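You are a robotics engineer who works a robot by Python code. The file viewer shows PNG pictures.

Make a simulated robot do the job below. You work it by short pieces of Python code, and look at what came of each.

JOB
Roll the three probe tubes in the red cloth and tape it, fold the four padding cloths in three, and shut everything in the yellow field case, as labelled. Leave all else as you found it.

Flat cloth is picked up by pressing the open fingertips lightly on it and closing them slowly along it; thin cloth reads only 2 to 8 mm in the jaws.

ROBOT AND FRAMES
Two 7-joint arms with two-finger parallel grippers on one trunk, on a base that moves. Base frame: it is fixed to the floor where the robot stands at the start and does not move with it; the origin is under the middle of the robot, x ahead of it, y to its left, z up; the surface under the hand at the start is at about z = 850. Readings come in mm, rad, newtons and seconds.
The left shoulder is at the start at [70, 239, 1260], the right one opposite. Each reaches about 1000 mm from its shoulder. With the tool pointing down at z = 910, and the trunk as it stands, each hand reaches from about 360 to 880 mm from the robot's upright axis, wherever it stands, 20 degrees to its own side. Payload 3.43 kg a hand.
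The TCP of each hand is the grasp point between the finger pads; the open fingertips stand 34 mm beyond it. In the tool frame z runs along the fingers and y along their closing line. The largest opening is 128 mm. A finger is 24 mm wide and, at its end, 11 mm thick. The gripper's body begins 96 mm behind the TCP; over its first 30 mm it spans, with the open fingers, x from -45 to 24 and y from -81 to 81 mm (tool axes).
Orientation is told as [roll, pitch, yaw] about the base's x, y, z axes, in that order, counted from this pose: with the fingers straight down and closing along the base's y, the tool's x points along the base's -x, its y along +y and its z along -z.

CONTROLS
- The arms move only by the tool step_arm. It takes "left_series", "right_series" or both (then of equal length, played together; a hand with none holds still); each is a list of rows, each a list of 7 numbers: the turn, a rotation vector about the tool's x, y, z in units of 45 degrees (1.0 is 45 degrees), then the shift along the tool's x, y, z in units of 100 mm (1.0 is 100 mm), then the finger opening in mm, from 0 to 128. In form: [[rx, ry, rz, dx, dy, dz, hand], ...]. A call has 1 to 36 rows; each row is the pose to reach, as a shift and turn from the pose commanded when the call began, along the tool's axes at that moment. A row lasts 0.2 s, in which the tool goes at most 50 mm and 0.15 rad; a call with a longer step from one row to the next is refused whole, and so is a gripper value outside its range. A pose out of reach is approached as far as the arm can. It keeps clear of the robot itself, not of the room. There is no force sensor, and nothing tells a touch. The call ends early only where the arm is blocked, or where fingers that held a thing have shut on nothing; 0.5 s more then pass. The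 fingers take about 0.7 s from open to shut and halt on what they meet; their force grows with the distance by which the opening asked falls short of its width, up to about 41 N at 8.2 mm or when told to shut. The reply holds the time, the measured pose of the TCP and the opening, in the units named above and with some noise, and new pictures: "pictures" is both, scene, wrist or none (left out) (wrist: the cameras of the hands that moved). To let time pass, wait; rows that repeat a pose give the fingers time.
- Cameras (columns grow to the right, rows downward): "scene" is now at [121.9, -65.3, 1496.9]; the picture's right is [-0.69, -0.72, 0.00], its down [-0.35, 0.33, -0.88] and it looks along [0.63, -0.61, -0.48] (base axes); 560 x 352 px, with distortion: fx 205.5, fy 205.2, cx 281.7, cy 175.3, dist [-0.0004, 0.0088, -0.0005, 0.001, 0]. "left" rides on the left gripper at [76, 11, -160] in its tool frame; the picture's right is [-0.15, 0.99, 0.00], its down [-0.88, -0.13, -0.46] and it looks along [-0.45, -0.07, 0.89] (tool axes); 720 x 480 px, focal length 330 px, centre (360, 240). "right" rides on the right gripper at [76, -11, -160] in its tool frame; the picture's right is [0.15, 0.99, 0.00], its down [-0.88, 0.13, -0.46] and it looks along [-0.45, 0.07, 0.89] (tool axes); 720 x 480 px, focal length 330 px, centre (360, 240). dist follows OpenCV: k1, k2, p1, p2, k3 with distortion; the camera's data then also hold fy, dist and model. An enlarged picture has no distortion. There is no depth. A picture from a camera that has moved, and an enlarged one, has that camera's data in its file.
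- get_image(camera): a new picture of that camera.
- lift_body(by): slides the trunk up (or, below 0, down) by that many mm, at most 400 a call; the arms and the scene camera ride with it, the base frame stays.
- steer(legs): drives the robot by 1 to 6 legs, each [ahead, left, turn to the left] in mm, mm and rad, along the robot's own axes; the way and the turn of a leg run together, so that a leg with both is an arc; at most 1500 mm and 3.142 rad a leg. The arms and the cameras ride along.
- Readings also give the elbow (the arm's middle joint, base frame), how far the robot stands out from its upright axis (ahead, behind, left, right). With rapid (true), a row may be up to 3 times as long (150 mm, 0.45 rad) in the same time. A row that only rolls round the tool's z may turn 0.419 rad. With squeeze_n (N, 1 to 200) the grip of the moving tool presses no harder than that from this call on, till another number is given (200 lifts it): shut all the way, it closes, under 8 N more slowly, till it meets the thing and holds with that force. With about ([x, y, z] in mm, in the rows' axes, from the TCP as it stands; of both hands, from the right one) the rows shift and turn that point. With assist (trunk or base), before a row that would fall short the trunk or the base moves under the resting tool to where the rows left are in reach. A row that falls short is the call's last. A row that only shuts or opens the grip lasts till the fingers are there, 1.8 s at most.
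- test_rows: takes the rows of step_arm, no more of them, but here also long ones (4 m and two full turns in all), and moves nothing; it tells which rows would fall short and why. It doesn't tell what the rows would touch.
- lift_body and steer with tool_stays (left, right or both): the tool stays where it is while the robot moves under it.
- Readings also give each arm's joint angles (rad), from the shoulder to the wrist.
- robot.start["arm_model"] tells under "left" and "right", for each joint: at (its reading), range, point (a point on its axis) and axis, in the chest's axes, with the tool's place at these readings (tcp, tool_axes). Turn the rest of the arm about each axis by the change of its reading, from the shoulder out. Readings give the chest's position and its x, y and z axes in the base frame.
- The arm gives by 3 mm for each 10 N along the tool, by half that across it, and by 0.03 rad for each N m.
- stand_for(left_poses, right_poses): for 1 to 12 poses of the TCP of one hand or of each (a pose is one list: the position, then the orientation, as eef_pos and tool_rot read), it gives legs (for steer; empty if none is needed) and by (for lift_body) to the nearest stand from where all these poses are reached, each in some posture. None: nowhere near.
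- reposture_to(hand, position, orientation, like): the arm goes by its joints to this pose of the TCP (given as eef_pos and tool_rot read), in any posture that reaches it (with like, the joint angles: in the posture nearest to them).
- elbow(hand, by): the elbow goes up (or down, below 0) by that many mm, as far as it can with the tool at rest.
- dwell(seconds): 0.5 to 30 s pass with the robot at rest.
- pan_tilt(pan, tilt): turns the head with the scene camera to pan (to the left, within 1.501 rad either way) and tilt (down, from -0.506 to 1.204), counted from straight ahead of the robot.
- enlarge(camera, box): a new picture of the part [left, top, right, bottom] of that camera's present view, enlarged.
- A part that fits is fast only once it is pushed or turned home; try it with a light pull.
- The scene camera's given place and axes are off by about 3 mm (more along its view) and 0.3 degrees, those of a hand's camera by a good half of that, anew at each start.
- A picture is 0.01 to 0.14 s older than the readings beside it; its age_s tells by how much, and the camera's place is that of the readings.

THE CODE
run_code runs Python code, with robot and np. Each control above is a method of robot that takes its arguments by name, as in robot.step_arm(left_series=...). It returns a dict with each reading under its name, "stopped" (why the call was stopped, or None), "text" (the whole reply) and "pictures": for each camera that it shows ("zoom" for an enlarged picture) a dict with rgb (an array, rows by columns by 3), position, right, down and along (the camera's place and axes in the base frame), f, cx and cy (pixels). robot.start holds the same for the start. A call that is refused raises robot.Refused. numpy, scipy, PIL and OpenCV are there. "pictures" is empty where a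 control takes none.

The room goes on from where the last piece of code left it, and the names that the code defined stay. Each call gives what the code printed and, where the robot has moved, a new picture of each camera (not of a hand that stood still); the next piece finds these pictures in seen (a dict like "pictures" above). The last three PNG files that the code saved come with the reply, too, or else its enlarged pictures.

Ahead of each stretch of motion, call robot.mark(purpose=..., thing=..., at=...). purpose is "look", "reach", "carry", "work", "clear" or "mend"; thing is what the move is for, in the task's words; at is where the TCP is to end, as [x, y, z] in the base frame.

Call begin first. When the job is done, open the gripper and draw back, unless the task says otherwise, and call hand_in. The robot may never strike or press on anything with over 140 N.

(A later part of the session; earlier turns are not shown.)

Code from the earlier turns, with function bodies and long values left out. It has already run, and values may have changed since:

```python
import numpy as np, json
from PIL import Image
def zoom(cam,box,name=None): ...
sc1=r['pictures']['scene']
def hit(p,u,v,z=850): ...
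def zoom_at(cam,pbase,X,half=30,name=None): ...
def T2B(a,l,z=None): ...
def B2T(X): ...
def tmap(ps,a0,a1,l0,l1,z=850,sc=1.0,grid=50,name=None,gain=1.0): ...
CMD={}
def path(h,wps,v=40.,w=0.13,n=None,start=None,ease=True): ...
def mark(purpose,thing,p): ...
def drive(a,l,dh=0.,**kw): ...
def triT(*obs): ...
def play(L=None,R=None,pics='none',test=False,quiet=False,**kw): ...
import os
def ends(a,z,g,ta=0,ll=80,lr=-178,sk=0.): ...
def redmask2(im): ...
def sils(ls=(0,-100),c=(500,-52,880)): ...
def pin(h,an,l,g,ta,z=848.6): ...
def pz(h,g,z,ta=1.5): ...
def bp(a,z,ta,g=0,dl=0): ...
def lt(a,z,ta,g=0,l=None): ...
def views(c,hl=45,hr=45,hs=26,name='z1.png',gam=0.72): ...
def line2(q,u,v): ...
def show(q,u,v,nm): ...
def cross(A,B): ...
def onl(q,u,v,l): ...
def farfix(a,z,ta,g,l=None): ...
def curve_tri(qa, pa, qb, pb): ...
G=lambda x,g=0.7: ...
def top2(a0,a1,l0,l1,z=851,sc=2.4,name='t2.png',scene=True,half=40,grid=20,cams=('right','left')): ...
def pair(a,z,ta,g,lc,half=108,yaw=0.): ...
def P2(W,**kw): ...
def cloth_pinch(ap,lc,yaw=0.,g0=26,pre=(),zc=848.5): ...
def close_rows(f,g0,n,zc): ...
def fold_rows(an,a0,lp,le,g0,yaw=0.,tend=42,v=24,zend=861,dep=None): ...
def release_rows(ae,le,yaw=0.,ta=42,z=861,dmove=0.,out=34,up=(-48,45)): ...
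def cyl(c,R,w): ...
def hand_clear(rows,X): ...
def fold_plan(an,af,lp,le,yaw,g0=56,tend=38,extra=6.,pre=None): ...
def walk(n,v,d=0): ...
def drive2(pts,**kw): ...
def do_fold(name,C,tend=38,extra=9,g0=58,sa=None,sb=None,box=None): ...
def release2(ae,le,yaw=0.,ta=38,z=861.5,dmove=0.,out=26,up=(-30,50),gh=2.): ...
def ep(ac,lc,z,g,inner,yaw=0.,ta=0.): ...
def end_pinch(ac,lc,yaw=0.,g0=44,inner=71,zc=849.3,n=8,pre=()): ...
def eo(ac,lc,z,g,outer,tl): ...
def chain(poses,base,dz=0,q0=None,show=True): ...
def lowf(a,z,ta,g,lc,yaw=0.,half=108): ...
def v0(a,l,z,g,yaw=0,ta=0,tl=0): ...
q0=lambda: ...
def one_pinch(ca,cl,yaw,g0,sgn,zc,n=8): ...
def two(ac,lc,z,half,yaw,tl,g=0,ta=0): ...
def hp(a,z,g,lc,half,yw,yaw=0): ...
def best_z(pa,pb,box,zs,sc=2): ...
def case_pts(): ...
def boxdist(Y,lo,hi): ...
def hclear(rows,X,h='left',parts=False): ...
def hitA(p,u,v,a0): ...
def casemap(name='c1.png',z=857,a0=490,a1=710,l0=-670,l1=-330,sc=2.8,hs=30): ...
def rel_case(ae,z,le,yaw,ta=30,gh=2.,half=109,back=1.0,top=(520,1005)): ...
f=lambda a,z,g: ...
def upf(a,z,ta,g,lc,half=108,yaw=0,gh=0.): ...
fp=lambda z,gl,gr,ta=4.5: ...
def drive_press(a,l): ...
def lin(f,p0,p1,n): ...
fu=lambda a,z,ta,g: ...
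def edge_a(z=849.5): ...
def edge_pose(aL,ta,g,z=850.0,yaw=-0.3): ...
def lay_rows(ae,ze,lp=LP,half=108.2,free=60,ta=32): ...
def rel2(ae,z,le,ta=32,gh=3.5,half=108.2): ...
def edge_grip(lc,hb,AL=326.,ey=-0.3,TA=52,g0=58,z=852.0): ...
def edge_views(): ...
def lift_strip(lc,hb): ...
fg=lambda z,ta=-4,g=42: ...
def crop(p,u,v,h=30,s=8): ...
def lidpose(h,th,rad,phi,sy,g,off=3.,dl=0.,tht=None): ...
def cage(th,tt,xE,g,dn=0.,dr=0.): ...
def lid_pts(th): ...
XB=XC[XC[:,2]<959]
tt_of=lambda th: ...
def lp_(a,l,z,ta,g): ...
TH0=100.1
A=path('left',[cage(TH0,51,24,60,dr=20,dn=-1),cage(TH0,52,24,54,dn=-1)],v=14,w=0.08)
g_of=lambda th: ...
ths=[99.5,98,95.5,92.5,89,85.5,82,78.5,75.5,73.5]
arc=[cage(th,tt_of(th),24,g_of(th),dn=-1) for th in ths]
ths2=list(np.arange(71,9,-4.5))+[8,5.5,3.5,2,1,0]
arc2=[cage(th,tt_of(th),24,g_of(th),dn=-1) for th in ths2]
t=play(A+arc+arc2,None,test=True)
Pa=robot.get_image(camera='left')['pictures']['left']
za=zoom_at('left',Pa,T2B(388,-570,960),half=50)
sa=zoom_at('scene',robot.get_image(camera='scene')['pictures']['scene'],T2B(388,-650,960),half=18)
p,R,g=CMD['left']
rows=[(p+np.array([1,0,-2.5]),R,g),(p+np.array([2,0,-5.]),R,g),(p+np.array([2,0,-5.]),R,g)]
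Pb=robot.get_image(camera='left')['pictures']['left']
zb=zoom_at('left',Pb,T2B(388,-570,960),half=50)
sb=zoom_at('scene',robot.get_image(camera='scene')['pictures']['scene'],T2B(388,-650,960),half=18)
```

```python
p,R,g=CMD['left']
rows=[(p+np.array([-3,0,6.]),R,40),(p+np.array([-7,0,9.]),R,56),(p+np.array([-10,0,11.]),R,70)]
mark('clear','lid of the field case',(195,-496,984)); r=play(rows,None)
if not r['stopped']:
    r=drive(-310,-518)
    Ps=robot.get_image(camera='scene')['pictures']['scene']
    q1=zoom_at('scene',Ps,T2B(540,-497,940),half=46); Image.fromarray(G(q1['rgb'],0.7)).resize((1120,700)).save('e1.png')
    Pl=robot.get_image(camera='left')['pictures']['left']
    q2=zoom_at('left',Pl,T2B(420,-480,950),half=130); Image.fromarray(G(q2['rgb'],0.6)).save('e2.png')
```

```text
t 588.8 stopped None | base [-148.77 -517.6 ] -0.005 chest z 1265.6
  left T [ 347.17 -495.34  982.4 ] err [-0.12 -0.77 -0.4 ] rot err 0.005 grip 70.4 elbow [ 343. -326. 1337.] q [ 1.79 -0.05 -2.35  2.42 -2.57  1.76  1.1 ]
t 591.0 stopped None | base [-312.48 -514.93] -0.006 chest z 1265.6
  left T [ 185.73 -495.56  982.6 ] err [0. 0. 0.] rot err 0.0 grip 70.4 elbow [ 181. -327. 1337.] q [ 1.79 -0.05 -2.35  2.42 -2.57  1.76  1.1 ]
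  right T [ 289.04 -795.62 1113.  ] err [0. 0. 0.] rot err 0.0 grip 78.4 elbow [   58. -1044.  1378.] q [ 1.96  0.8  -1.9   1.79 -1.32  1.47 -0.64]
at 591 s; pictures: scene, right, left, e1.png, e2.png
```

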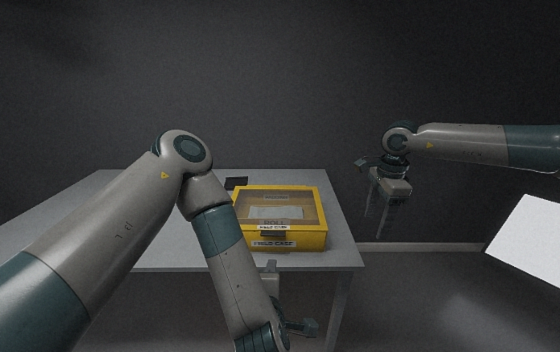

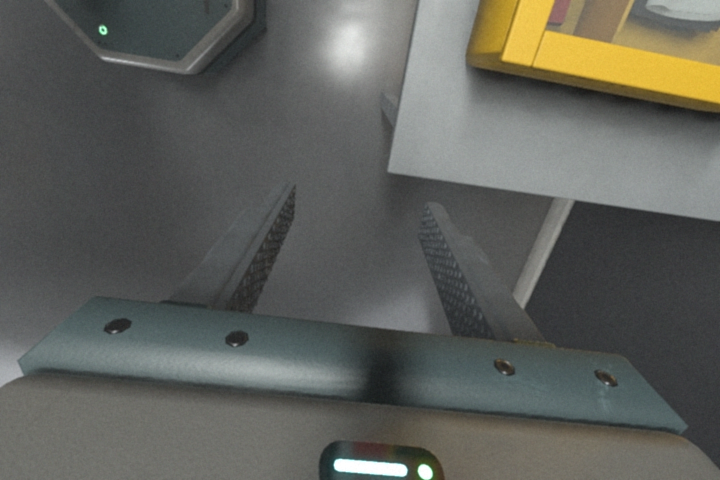

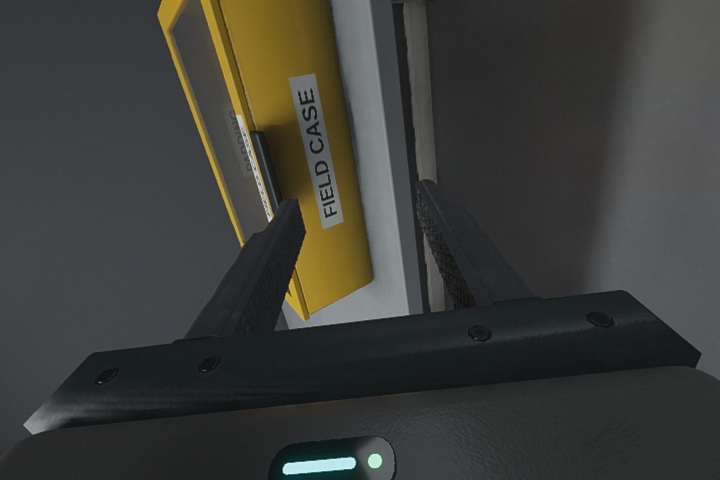

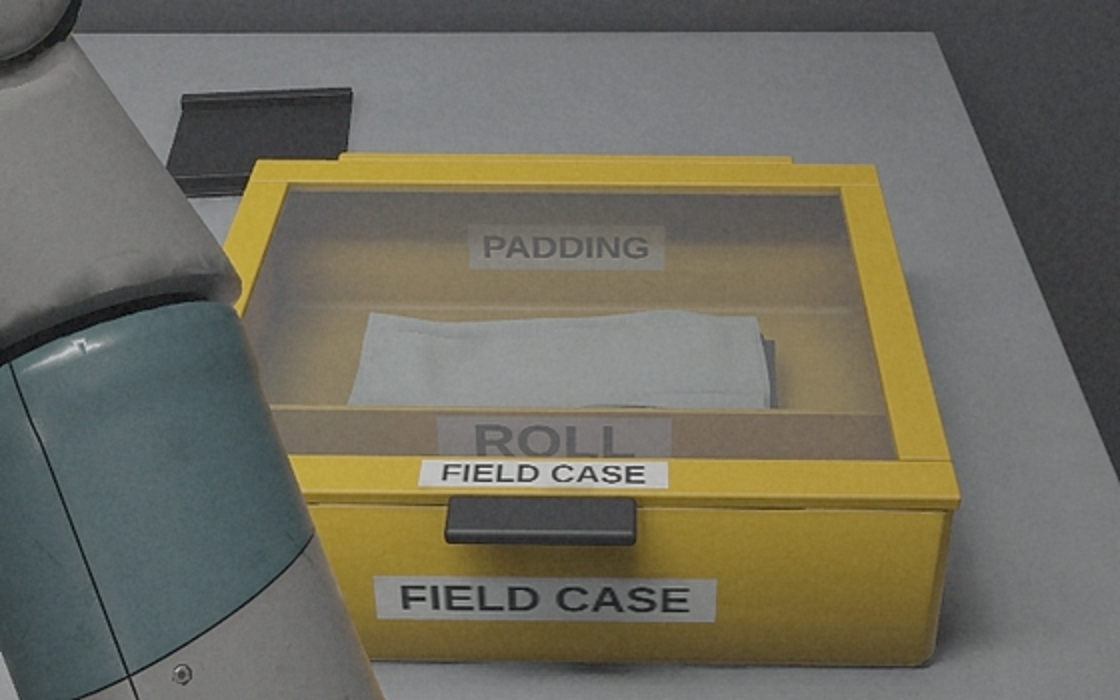

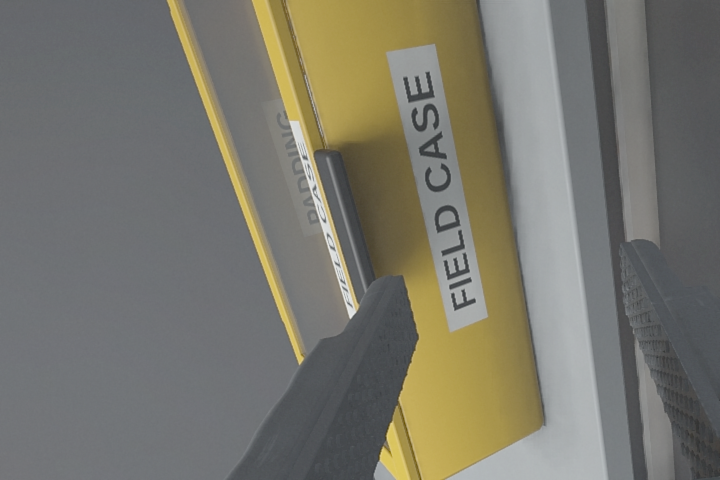

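```python
print('front-right top corner',triT((q1,961/2,499/2),(Pr_:=robot.get_image(camera='right')['pictures']['right'],502,61)))
print('rear-right top corner',[B2T(hit(q1,877/2,165/2,z)).round(1) for z in (965,969,973)])
print('front-right top corner',[B2T(hit(q1,961/2,499/2,z)).round(1) for z in (965,969,973)])
q3=zoom('left',[180.,0.,300.,80.]); Image.fromarray(G(q3['rgb'],0.6)).save('e3.png')
q4=zoom('left',[255.,260.,360.,330.]); Image.fromarray(G(q4['rgb'],0.6)).save('e4.png')
a_=tmap([Ps],330,1050,-830,500,z=855,sc=0.8,grid=100,name='_t.png',gain=1.6); i1=np.array(Image.open('_t.png'))
a_=tmap([sc1],330,1050,-830,500,z=855,sc=0.8,grid=100,name='_t.png',gain=1.6); i0=np.array(Image.open('_t.png')); os.remove('_t.png')
Image.fromarray(np.vstack([i0,i1])).save('e5.png')
```

```text
front-right top corner (array([ 390.5, -693.3,  967.9]), [1.6, 1.6])
rear-right top corner [array([ 696.7, -699.7,  965. ]), array([ 690.3, -698.4,  969. ]), array([ 683.9, -697.1,  973. ])]
front-right top corner [array([ 394.6, -693.1,  965. ]), array([ 390.5, -691.8,  969. ]), array([ 386.3, -690.5,  973. ])]
at 591 s; pictures: e3.png, e4.png, e5.png
```

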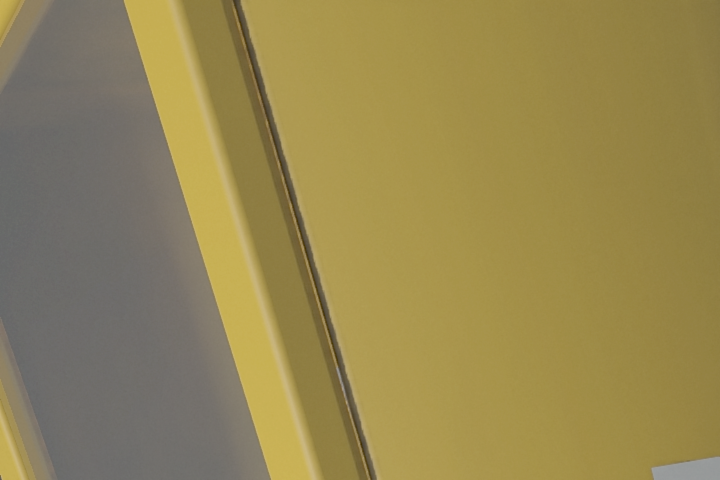

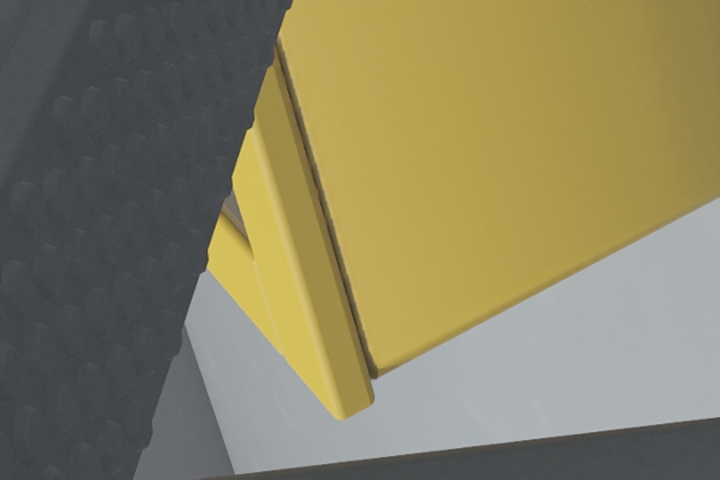

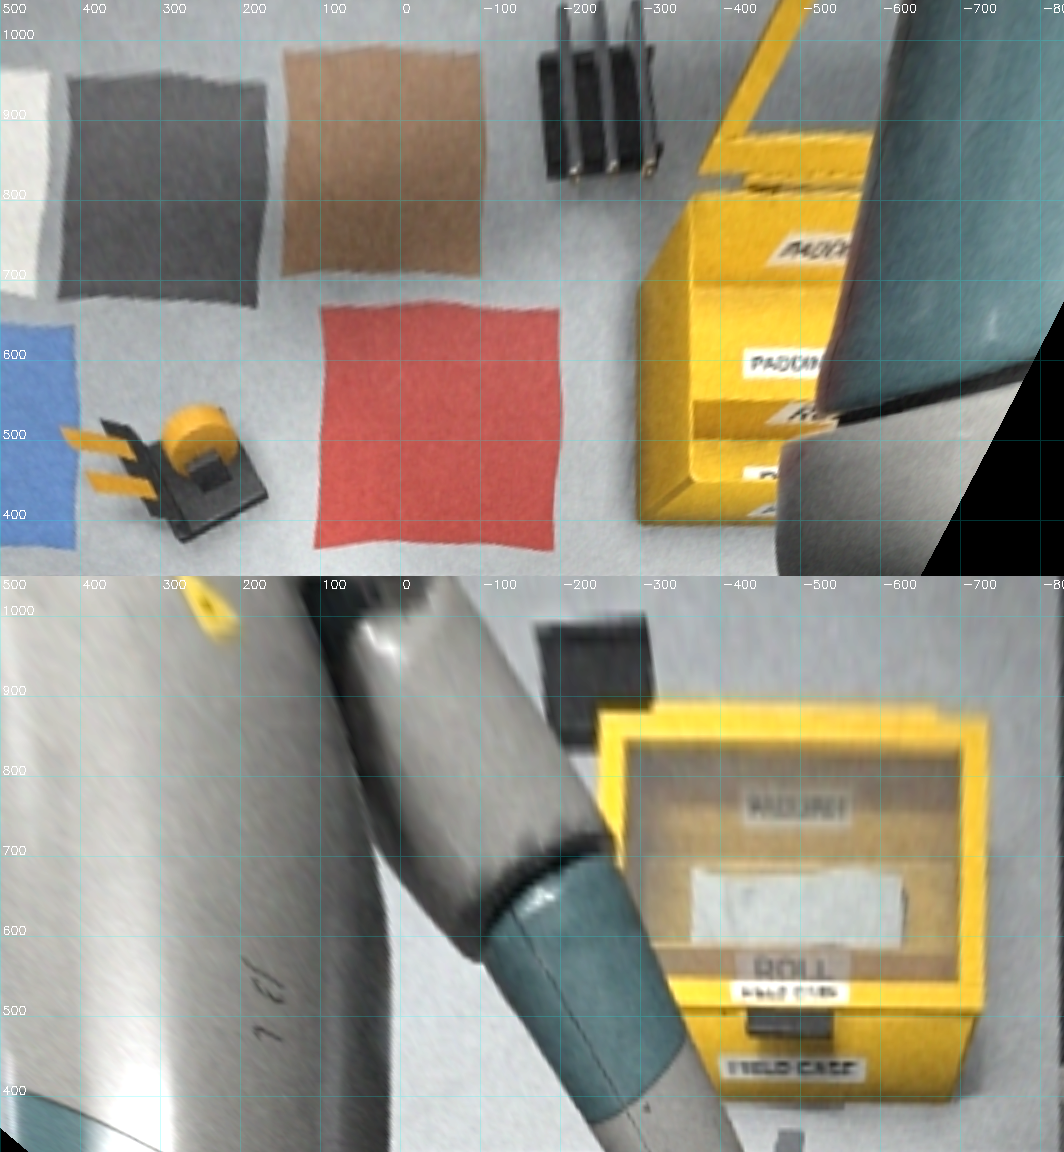

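Request:
hand_in()

```text
Handed in.
```

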